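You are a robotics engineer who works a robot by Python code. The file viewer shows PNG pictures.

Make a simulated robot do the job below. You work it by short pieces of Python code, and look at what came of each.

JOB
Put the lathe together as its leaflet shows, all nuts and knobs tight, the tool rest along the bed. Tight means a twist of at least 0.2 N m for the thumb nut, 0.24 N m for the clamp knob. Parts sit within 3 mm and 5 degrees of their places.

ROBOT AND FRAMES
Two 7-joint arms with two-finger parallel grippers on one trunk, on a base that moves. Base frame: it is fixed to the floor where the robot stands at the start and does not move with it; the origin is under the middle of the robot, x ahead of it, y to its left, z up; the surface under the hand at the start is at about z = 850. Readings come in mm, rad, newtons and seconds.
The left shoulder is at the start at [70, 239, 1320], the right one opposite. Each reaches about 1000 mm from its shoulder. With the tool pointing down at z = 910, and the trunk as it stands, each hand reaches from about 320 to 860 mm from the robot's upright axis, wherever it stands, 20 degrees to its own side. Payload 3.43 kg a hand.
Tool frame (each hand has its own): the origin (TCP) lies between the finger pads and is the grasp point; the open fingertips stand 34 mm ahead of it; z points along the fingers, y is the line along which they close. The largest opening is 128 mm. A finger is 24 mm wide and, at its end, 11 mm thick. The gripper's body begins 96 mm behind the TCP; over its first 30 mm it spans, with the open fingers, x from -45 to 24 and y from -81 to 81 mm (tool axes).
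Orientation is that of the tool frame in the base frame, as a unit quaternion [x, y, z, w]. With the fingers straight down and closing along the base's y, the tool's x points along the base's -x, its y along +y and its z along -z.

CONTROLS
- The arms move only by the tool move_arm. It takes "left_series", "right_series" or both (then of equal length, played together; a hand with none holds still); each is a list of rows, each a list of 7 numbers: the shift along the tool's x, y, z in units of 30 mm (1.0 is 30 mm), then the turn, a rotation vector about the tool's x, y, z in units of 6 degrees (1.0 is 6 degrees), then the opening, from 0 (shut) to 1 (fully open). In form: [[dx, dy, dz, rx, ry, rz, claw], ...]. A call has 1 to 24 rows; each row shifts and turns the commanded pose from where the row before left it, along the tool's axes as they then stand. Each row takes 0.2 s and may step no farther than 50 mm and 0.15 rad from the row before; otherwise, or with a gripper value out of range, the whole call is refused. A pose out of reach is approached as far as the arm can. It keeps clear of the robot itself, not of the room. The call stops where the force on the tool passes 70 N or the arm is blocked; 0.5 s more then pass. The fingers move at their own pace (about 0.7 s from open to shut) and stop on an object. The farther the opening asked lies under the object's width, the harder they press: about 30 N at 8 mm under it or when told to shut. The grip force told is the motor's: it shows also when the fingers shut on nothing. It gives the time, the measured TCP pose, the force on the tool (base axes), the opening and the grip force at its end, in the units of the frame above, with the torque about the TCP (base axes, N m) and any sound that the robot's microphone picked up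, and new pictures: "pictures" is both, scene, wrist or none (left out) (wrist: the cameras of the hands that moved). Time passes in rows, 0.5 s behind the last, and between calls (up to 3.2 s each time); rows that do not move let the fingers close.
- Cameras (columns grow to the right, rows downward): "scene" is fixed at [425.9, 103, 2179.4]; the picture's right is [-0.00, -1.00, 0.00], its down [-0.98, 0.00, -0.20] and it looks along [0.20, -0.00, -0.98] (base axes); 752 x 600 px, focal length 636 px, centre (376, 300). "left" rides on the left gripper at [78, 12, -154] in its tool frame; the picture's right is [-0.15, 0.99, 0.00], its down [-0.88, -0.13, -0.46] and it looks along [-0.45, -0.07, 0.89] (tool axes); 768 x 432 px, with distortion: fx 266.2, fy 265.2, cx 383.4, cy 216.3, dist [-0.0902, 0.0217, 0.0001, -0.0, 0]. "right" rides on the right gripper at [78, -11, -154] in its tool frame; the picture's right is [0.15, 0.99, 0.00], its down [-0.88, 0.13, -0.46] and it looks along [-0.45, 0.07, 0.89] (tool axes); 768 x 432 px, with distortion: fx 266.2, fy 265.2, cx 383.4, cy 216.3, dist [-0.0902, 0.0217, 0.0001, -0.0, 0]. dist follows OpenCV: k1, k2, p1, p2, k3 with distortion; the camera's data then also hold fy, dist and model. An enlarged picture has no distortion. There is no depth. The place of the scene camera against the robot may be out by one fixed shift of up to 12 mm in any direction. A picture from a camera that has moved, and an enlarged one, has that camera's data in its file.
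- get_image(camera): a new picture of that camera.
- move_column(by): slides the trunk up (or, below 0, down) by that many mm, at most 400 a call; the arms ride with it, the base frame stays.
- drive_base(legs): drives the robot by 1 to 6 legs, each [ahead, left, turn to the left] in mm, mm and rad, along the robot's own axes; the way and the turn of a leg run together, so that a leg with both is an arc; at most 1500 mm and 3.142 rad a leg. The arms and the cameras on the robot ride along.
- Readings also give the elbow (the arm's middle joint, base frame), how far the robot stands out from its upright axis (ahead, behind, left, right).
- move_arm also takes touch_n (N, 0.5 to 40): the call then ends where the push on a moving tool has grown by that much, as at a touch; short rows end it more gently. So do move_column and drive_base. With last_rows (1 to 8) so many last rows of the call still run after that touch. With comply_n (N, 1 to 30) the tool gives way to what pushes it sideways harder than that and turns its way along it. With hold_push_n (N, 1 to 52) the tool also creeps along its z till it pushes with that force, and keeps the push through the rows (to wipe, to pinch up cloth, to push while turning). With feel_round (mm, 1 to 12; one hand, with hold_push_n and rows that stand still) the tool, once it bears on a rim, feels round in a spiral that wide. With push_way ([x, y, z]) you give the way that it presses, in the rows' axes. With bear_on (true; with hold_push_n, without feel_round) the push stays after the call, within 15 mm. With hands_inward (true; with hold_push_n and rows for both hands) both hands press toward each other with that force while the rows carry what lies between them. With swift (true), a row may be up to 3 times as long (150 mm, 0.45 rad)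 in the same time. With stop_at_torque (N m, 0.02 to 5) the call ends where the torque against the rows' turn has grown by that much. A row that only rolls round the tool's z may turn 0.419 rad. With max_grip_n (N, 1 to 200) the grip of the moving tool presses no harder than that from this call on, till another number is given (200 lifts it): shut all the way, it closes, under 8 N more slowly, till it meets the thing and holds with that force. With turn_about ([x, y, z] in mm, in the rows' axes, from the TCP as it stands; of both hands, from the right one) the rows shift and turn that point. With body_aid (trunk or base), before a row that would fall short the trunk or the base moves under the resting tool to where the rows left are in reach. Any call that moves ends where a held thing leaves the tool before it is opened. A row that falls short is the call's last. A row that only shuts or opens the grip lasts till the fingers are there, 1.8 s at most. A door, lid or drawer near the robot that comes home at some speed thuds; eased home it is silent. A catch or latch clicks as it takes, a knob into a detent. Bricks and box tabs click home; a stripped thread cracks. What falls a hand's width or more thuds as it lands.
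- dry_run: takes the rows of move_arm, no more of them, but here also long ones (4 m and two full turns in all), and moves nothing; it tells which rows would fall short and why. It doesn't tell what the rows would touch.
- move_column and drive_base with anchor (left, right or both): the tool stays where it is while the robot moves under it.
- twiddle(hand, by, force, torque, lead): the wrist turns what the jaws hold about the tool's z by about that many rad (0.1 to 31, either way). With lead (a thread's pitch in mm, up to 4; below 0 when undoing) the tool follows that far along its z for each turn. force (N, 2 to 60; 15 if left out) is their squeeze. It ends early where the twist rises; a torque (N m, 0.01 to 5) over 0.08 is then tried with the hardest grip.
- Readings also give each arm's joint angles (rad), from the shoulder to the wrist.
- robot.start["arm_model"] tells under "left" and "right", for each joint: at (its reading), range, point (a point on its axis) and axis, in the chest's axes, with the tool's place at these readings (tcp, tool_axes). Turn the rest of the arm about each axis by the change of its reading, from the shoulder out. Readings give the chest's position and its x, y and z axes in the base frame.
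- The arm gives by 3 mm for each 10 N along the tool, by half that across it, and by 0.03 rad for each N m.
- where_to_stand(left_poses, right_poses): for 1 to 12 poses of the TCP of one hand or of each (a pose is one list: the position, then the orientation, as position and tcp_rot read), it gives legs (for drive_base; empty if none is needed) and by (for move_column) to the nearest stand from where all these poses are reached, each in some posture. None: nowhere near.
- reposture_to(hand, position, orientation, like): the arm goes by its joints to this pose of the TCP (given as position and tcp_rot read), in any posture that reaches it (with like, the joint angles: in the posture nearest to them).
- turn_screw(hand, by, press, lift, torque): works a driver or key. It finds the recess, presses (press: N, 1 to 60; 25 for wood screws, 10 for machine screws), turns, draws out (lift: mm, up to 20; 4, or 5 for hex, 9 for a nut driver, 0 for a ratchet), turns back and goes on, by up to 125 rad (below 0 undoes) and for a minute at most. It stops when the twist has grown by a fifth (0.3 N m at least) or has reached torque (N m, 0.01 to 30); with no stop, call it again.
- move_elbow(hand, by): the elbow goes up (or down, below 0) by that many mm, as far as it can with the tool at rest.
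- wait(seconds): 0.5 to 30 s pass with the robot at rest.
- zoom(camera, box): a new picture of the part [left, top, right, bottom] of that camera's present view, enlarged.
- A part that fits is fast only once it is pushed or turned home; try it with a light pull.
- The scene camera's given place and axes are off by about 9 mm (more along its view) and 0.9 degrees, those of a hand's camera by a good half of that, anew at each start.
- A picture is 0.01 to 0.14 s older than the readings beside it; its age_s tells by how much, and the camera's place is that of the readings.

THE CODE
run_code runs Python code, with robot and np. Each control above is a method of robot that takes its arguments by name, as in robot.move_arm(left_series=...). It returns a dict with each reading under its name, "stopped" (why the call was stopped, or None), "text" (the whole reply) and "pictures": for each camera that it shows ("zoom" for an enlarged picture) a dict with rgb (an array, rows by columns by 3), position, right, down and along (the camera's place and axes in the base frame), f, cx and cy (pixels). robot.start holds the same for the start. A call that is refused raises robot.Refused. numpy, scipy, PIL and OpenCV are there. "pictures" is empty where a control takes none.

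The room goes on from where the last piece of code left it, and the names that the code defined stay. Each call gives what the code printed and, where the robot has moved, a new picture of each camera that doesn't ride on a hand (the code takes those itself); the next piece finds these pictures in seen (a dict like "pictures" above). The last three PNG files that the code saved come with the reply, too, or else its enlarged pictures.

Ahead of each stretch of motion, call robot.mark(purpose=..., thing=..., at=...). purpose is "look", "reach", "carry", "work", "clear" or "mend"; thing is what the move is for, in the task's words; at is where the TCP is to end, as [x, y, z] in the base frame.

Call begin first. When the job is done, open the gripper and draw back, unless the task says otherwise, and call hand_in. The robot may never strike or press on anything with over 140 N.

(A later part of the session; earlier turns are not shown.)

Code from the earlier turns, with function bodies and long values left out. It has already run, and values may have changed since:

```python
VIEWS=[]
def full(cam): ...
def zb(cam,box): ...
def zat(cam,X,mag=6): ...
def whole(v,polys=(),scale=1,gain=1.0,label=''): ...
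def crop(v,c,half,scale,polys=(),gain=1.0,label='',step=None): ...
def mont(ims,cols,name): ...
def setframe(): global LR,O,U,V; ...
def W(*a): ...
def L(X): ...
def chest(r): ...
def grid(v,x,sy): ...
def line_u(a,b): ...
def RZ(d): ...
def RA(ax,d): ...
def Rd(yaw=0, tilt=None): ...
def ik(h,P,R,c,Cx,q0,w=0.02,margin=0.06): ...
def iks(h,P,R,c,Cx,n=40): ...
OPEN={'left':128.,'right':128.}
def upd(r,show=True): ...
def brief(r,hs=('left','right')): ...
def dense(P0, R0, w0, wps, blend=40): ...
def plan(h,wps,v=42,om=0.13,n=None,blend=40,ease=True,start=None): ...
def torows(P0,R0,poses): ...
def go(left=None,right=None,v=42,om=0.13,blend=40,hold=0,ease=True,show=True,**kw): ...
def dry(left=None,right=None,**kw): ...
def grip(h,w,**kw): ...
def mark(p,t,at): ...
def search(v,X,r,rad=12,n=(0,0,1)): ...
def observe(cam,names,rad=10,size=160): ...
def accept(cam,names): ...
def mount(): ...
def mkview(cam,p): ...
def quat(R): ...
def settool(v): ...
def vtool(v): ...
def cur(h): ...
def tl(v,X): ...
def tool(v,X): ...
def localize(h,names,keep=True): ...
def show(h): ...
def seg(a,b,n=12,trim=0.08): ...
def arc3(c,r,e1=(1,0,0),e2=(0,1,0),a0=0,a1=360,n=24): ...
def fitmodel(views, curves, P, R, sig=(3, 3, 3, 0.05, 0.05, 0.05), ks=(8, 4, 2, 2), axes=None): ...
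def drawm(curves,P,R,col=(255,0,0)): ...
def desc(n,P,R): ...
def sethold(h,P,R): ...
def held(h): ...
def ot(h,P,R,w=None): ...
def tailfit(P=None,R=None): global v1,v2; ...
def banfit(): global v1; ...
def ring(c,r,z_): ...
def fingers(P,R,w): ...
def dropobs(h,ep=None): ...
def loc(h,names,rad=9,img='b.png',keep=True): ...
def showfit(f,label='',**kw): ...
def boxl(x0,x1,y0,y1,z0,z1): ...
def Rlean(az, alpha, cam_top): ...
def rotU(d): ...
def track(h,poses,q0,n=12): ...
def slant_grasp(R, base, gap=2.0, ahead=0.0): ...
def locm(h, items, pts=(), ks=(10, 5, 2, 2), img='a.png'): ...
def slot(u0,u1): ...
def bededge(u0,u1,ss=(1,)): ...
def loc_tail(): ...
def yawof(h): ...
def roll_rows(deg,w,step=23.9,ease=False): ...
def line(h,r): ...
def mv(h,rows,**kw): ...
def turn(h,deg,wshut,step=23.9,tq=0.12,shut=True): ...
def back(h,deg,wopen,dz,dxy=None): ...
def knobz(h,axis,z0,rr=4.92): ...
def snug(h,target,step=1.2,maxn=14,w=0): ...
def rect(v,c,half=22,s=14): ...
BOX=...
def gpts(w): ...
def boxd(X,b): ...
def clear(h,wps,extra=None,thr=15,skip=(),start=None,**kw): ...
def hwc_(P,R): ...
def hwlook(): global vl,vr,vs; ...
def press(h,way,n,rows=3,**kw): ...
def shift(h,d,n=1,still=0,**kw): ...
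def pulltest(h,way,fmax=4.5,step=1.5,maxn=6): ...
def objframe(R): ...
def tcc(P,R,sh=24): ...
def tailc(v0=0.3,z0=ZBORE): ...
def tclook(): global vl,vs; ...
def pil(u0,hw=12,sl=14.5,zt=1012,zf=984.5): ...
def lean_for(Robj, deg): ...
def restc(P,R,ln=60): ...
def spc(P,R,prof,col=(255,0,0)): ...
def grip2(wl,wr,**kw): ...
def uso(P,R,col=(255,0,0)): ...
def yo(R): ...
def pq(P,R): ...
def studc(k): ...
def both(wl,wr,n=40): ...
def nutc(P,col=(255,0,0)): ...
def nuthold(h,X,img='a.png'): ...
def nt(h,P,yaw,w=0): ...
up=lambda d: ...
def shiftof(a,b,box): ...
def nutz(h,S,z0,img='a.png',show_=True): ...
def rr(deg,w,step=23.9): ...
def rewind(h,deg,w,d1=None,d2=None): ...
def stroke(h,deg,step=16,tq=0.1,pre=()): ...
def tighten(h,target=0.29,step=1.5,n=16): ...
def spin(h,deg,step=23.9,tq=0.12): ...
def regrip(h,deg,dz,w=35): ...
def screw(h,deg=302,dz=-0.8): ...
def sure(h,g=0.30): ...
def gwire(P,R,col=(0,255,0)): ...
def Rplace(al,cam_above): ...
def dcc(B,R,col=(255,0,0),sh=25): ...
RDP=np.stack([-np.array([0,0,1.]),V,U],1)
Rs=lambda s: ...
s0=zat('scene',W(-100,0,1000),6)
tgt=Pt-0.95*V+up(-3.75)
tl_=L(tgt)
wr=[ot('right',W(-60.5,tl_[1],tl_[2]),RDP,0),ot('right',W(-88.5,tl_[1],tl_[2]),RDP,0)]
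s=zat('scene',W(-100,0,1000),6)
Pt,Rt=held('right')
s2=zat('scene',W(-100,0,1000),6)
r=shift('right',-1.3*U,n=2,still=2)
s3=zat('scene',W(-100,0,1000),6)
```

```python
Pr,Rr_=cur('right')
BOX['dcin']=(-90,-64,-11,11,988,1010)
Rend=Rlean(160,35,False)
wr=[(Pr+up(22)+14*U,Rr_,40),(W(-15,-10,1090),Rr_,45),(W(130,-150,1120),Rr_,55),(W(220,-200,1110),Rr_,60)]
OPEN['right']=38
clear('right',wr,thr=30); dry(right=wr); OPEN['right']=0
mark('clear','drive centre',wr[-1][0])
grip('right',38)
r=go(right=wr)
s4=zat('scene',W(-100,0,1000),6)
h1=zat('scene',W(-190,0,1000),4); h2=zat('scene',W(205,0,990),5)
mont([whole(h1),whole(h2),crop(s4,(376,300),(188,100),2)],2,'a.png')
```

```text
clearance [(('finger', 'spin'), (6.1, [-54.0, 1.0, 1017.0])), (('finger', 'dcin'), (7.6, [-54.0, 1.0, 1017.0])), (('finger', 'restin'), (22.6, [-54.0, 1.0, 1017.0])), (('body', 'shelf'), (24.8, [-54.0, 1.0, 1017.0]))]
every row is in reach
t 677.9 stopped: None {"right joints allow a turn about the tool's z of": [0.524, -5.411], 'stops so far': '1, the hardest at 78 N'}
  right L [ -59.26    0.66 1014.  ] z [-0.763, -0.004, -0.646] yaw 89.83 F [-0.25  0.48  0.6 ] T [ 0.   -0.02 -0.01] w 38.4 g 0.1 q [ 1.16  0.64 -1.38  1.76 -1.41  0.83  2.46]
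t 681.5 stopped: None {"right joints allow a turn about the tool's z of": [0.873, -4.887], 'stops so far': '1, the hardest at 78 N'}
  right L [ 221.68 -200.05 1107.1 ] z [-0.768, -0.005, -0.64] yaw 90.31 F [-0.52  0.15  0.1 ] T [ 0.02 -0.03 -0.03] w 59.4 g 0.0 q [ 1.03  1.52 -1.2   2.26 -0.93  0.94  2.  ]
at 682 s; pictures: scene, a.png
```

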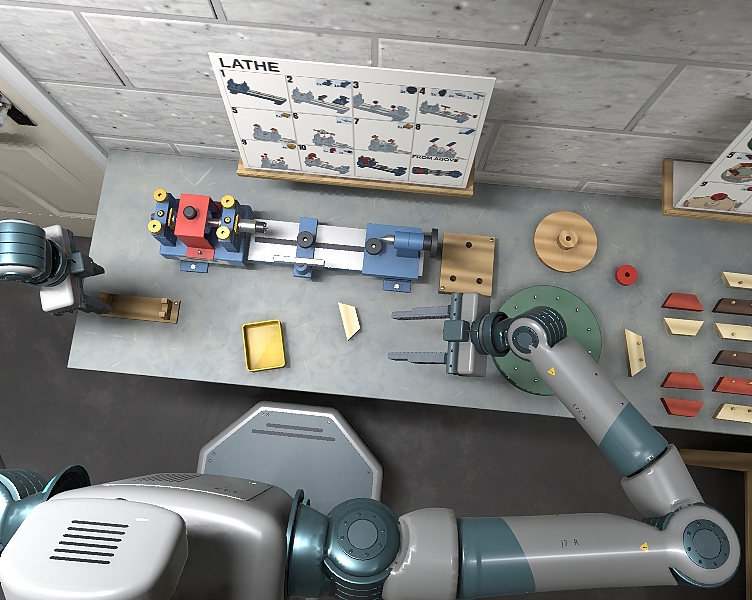

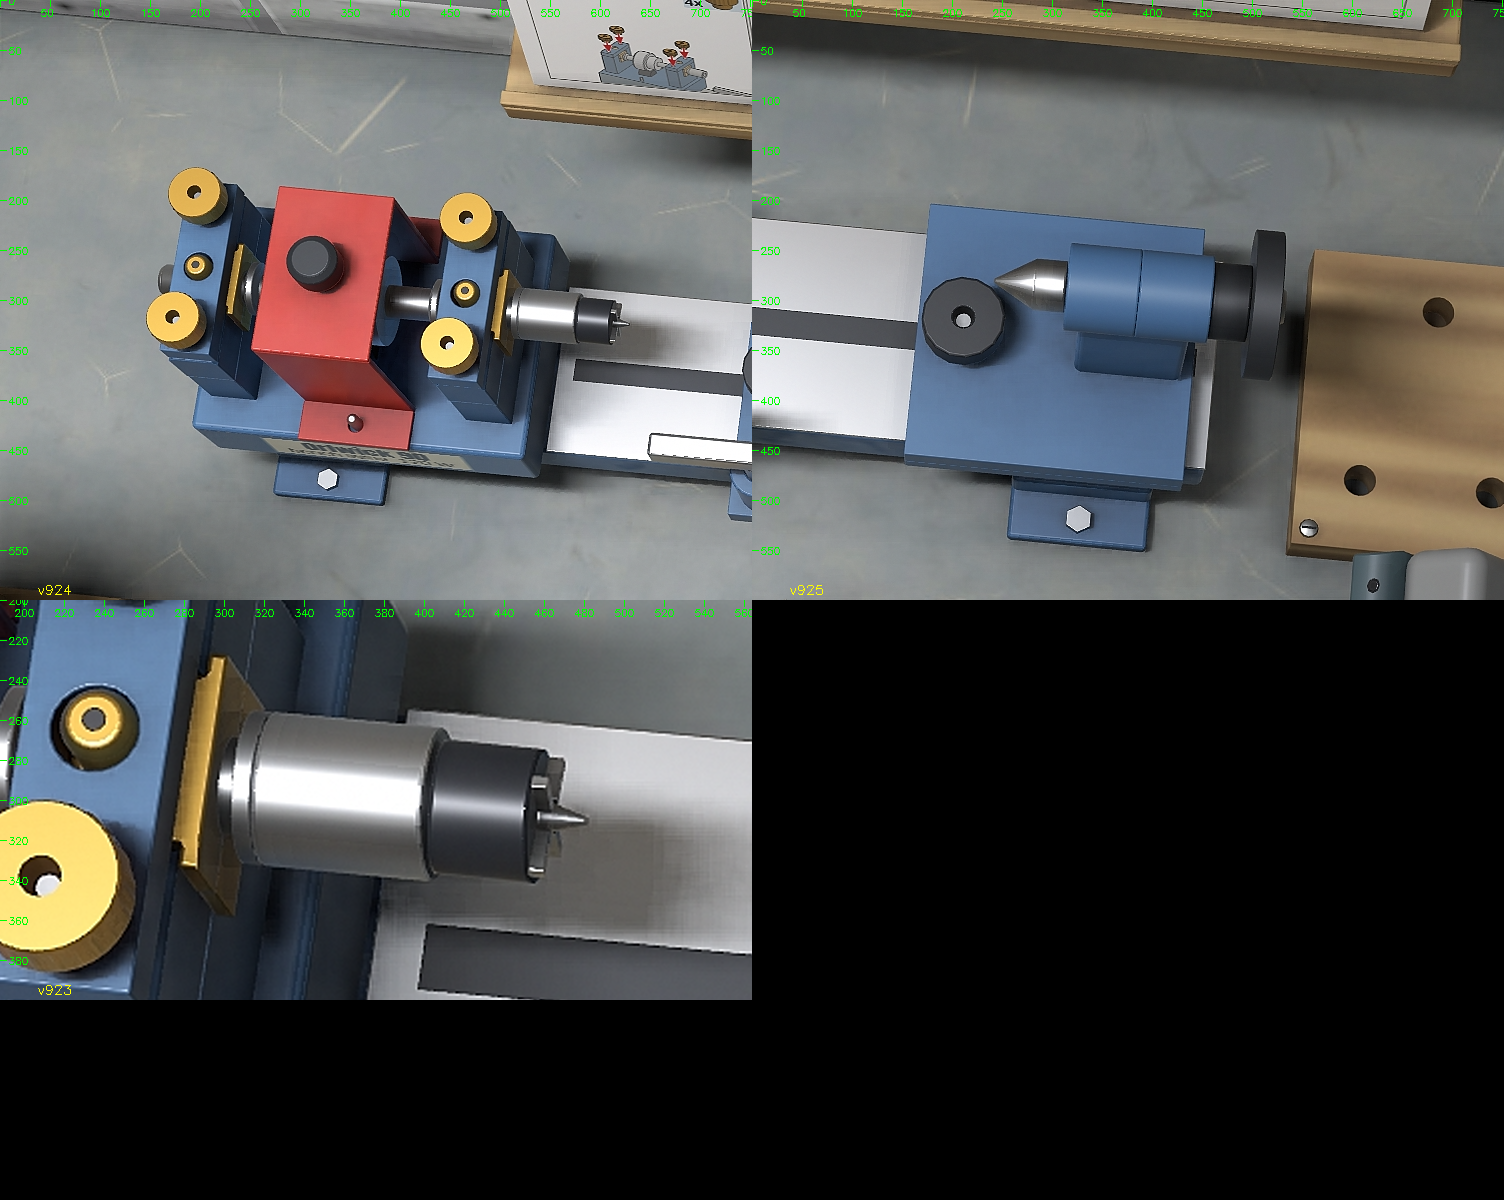

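```python
sr=zat('scene',W(0,-45,990),6)
RM=[seg((-45,6,-0.8),(45,6,-0.8),20),seg((-45,-6,-12),(45,-6,-12),20)]
Pf,Rf=fitmodel([sr],RM,W(-0.7,-56,991.3),LR,sig=(.1,1.5,.02,.0003,.0003,.05),ks=(4,2))[:2]
print('rest',L(Pf),'yaw %.2f'%yo(Rf))
st=zat('scene',W(205,0,999),6)
lf=zb('scene',[348,146,470,190])
mont([crop(sr,(376,300),(190,107),2,restc(Pf,Rf,20)),crop(st,(376,300),(190,107),2),whole(lf)],2,'a.png')
first=[v for v in VIEWS if v['cam']=='scene'][0]
now=full('scene')
mont([whole(first),whole(now)],2,'b.png')
vr=full('right'); vl=full('left')
mont([whole(vr),whole(zat('right',W(-60,0,990),2))],2,'c.png')
```

```text
fit dx [ 0.   -0.46 -0.  ] drot(deg) [0.   0.   0.16] med err 0.17
rest [ -0.7  -56.46 991.3 ] yaw 0.16
at 682 s; pictures: a.png, b.png, c.png
```

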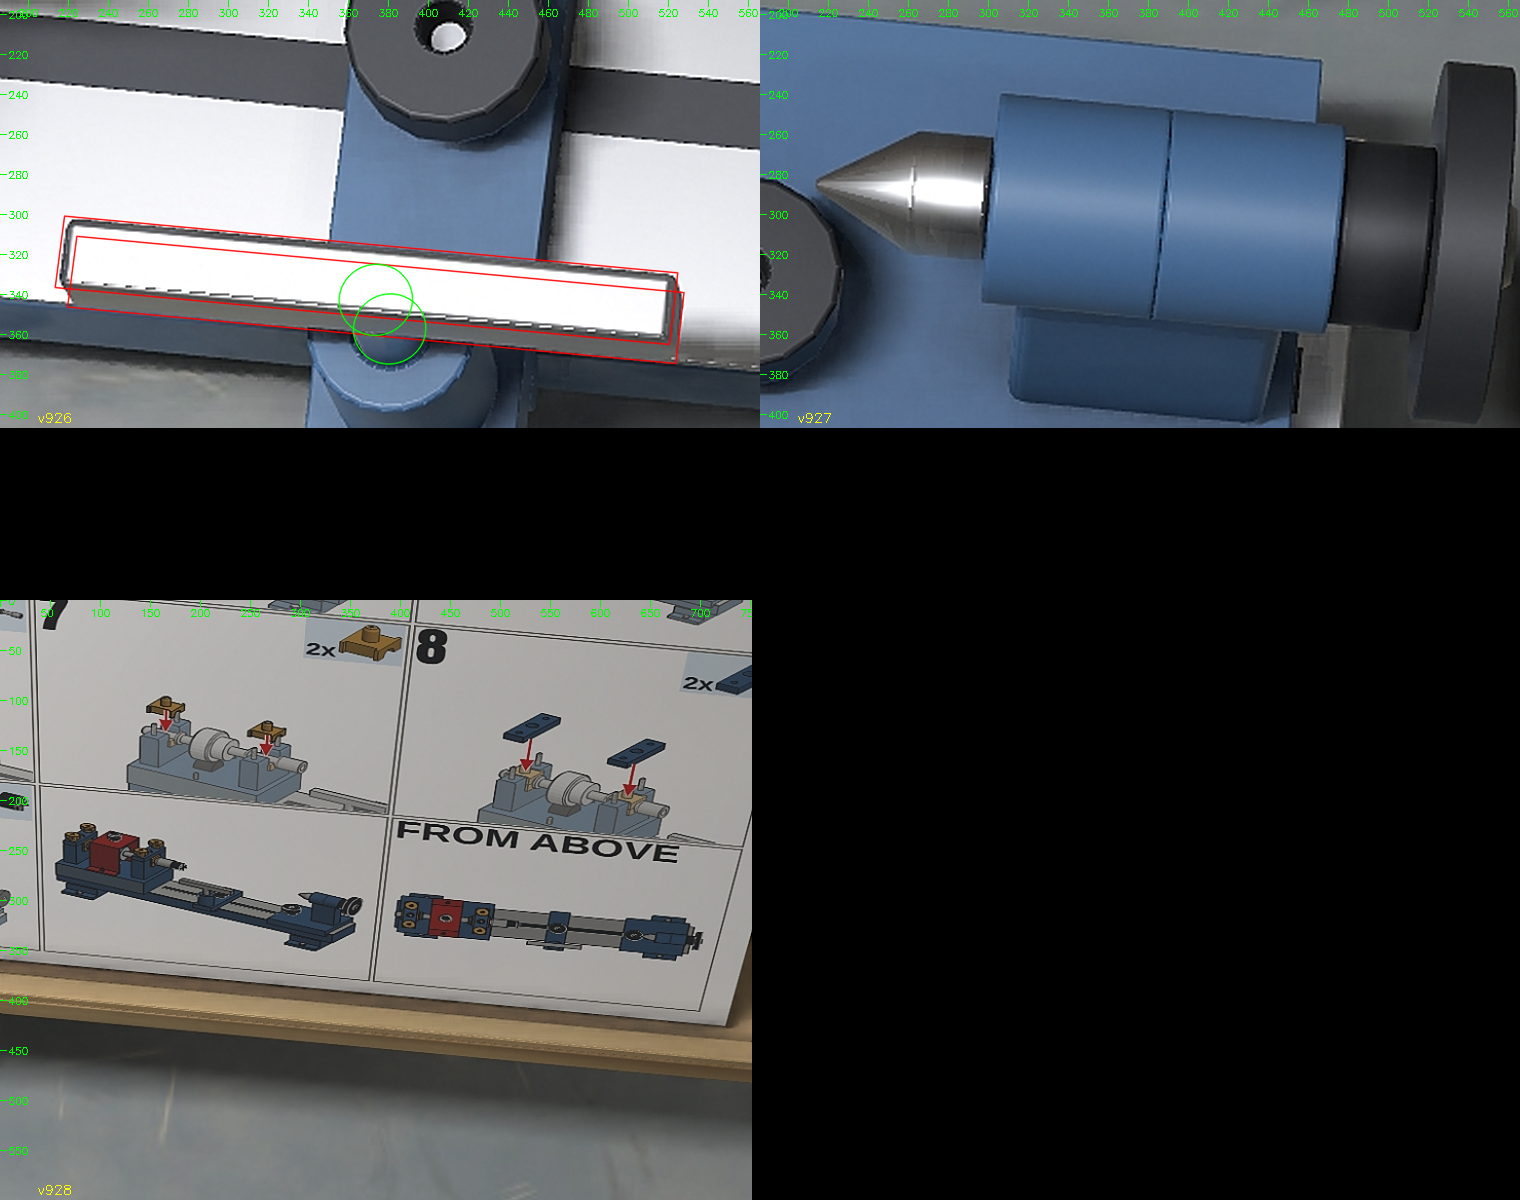

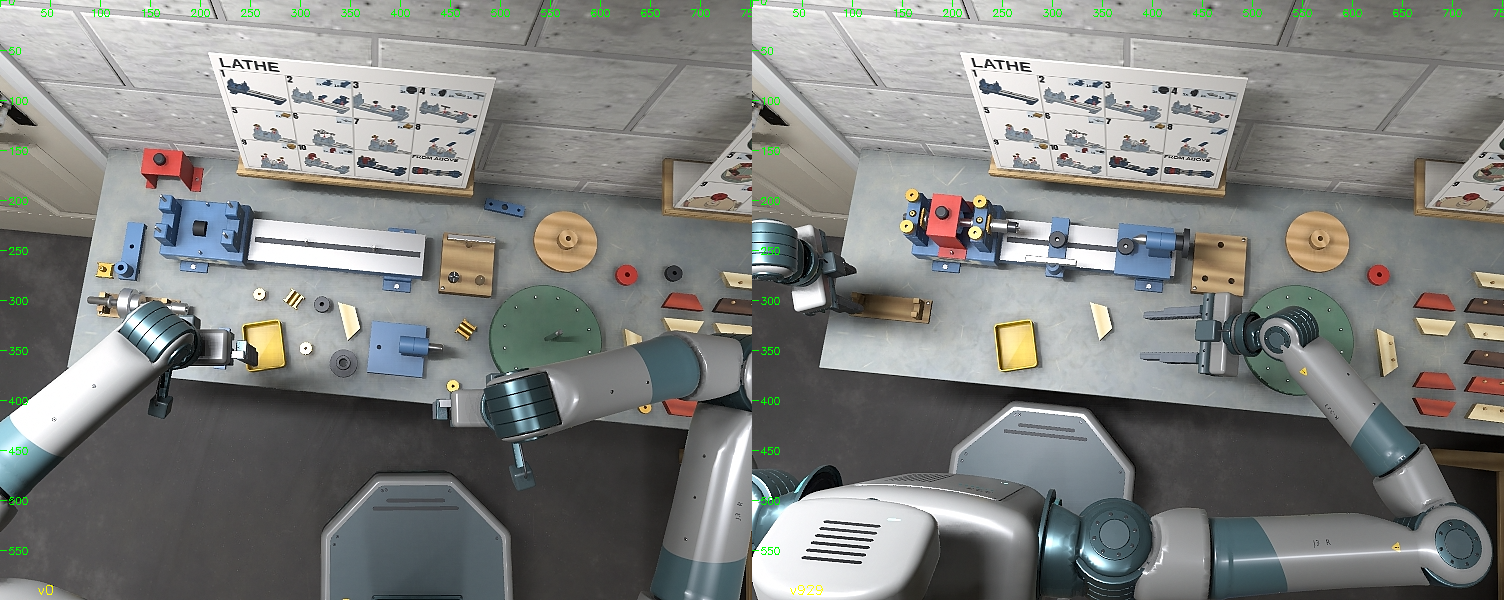

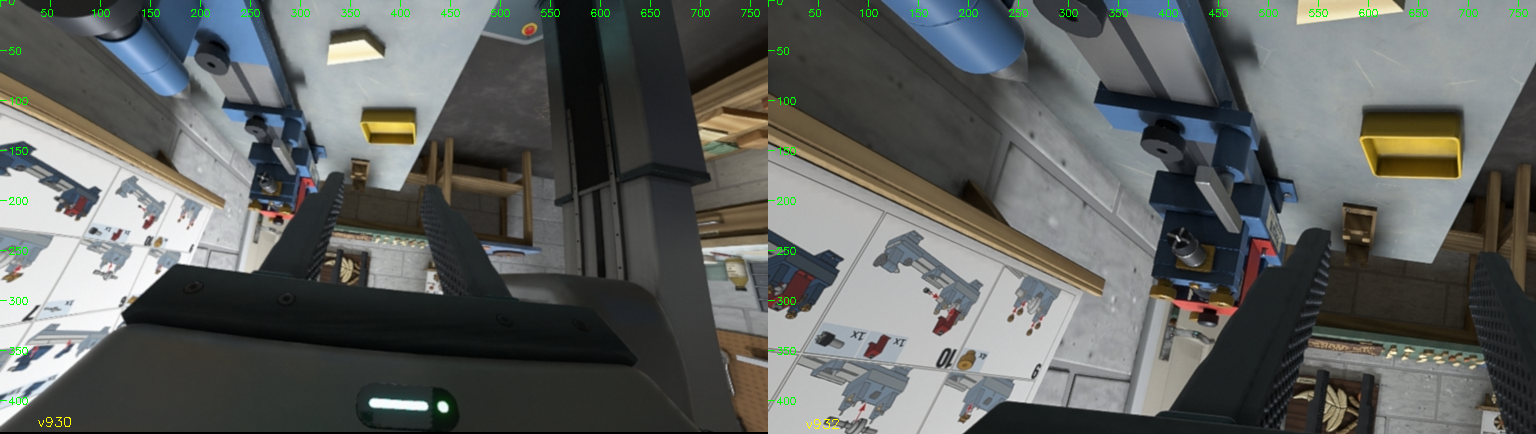

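Request:
hand_in()

```text
Handed in.
```

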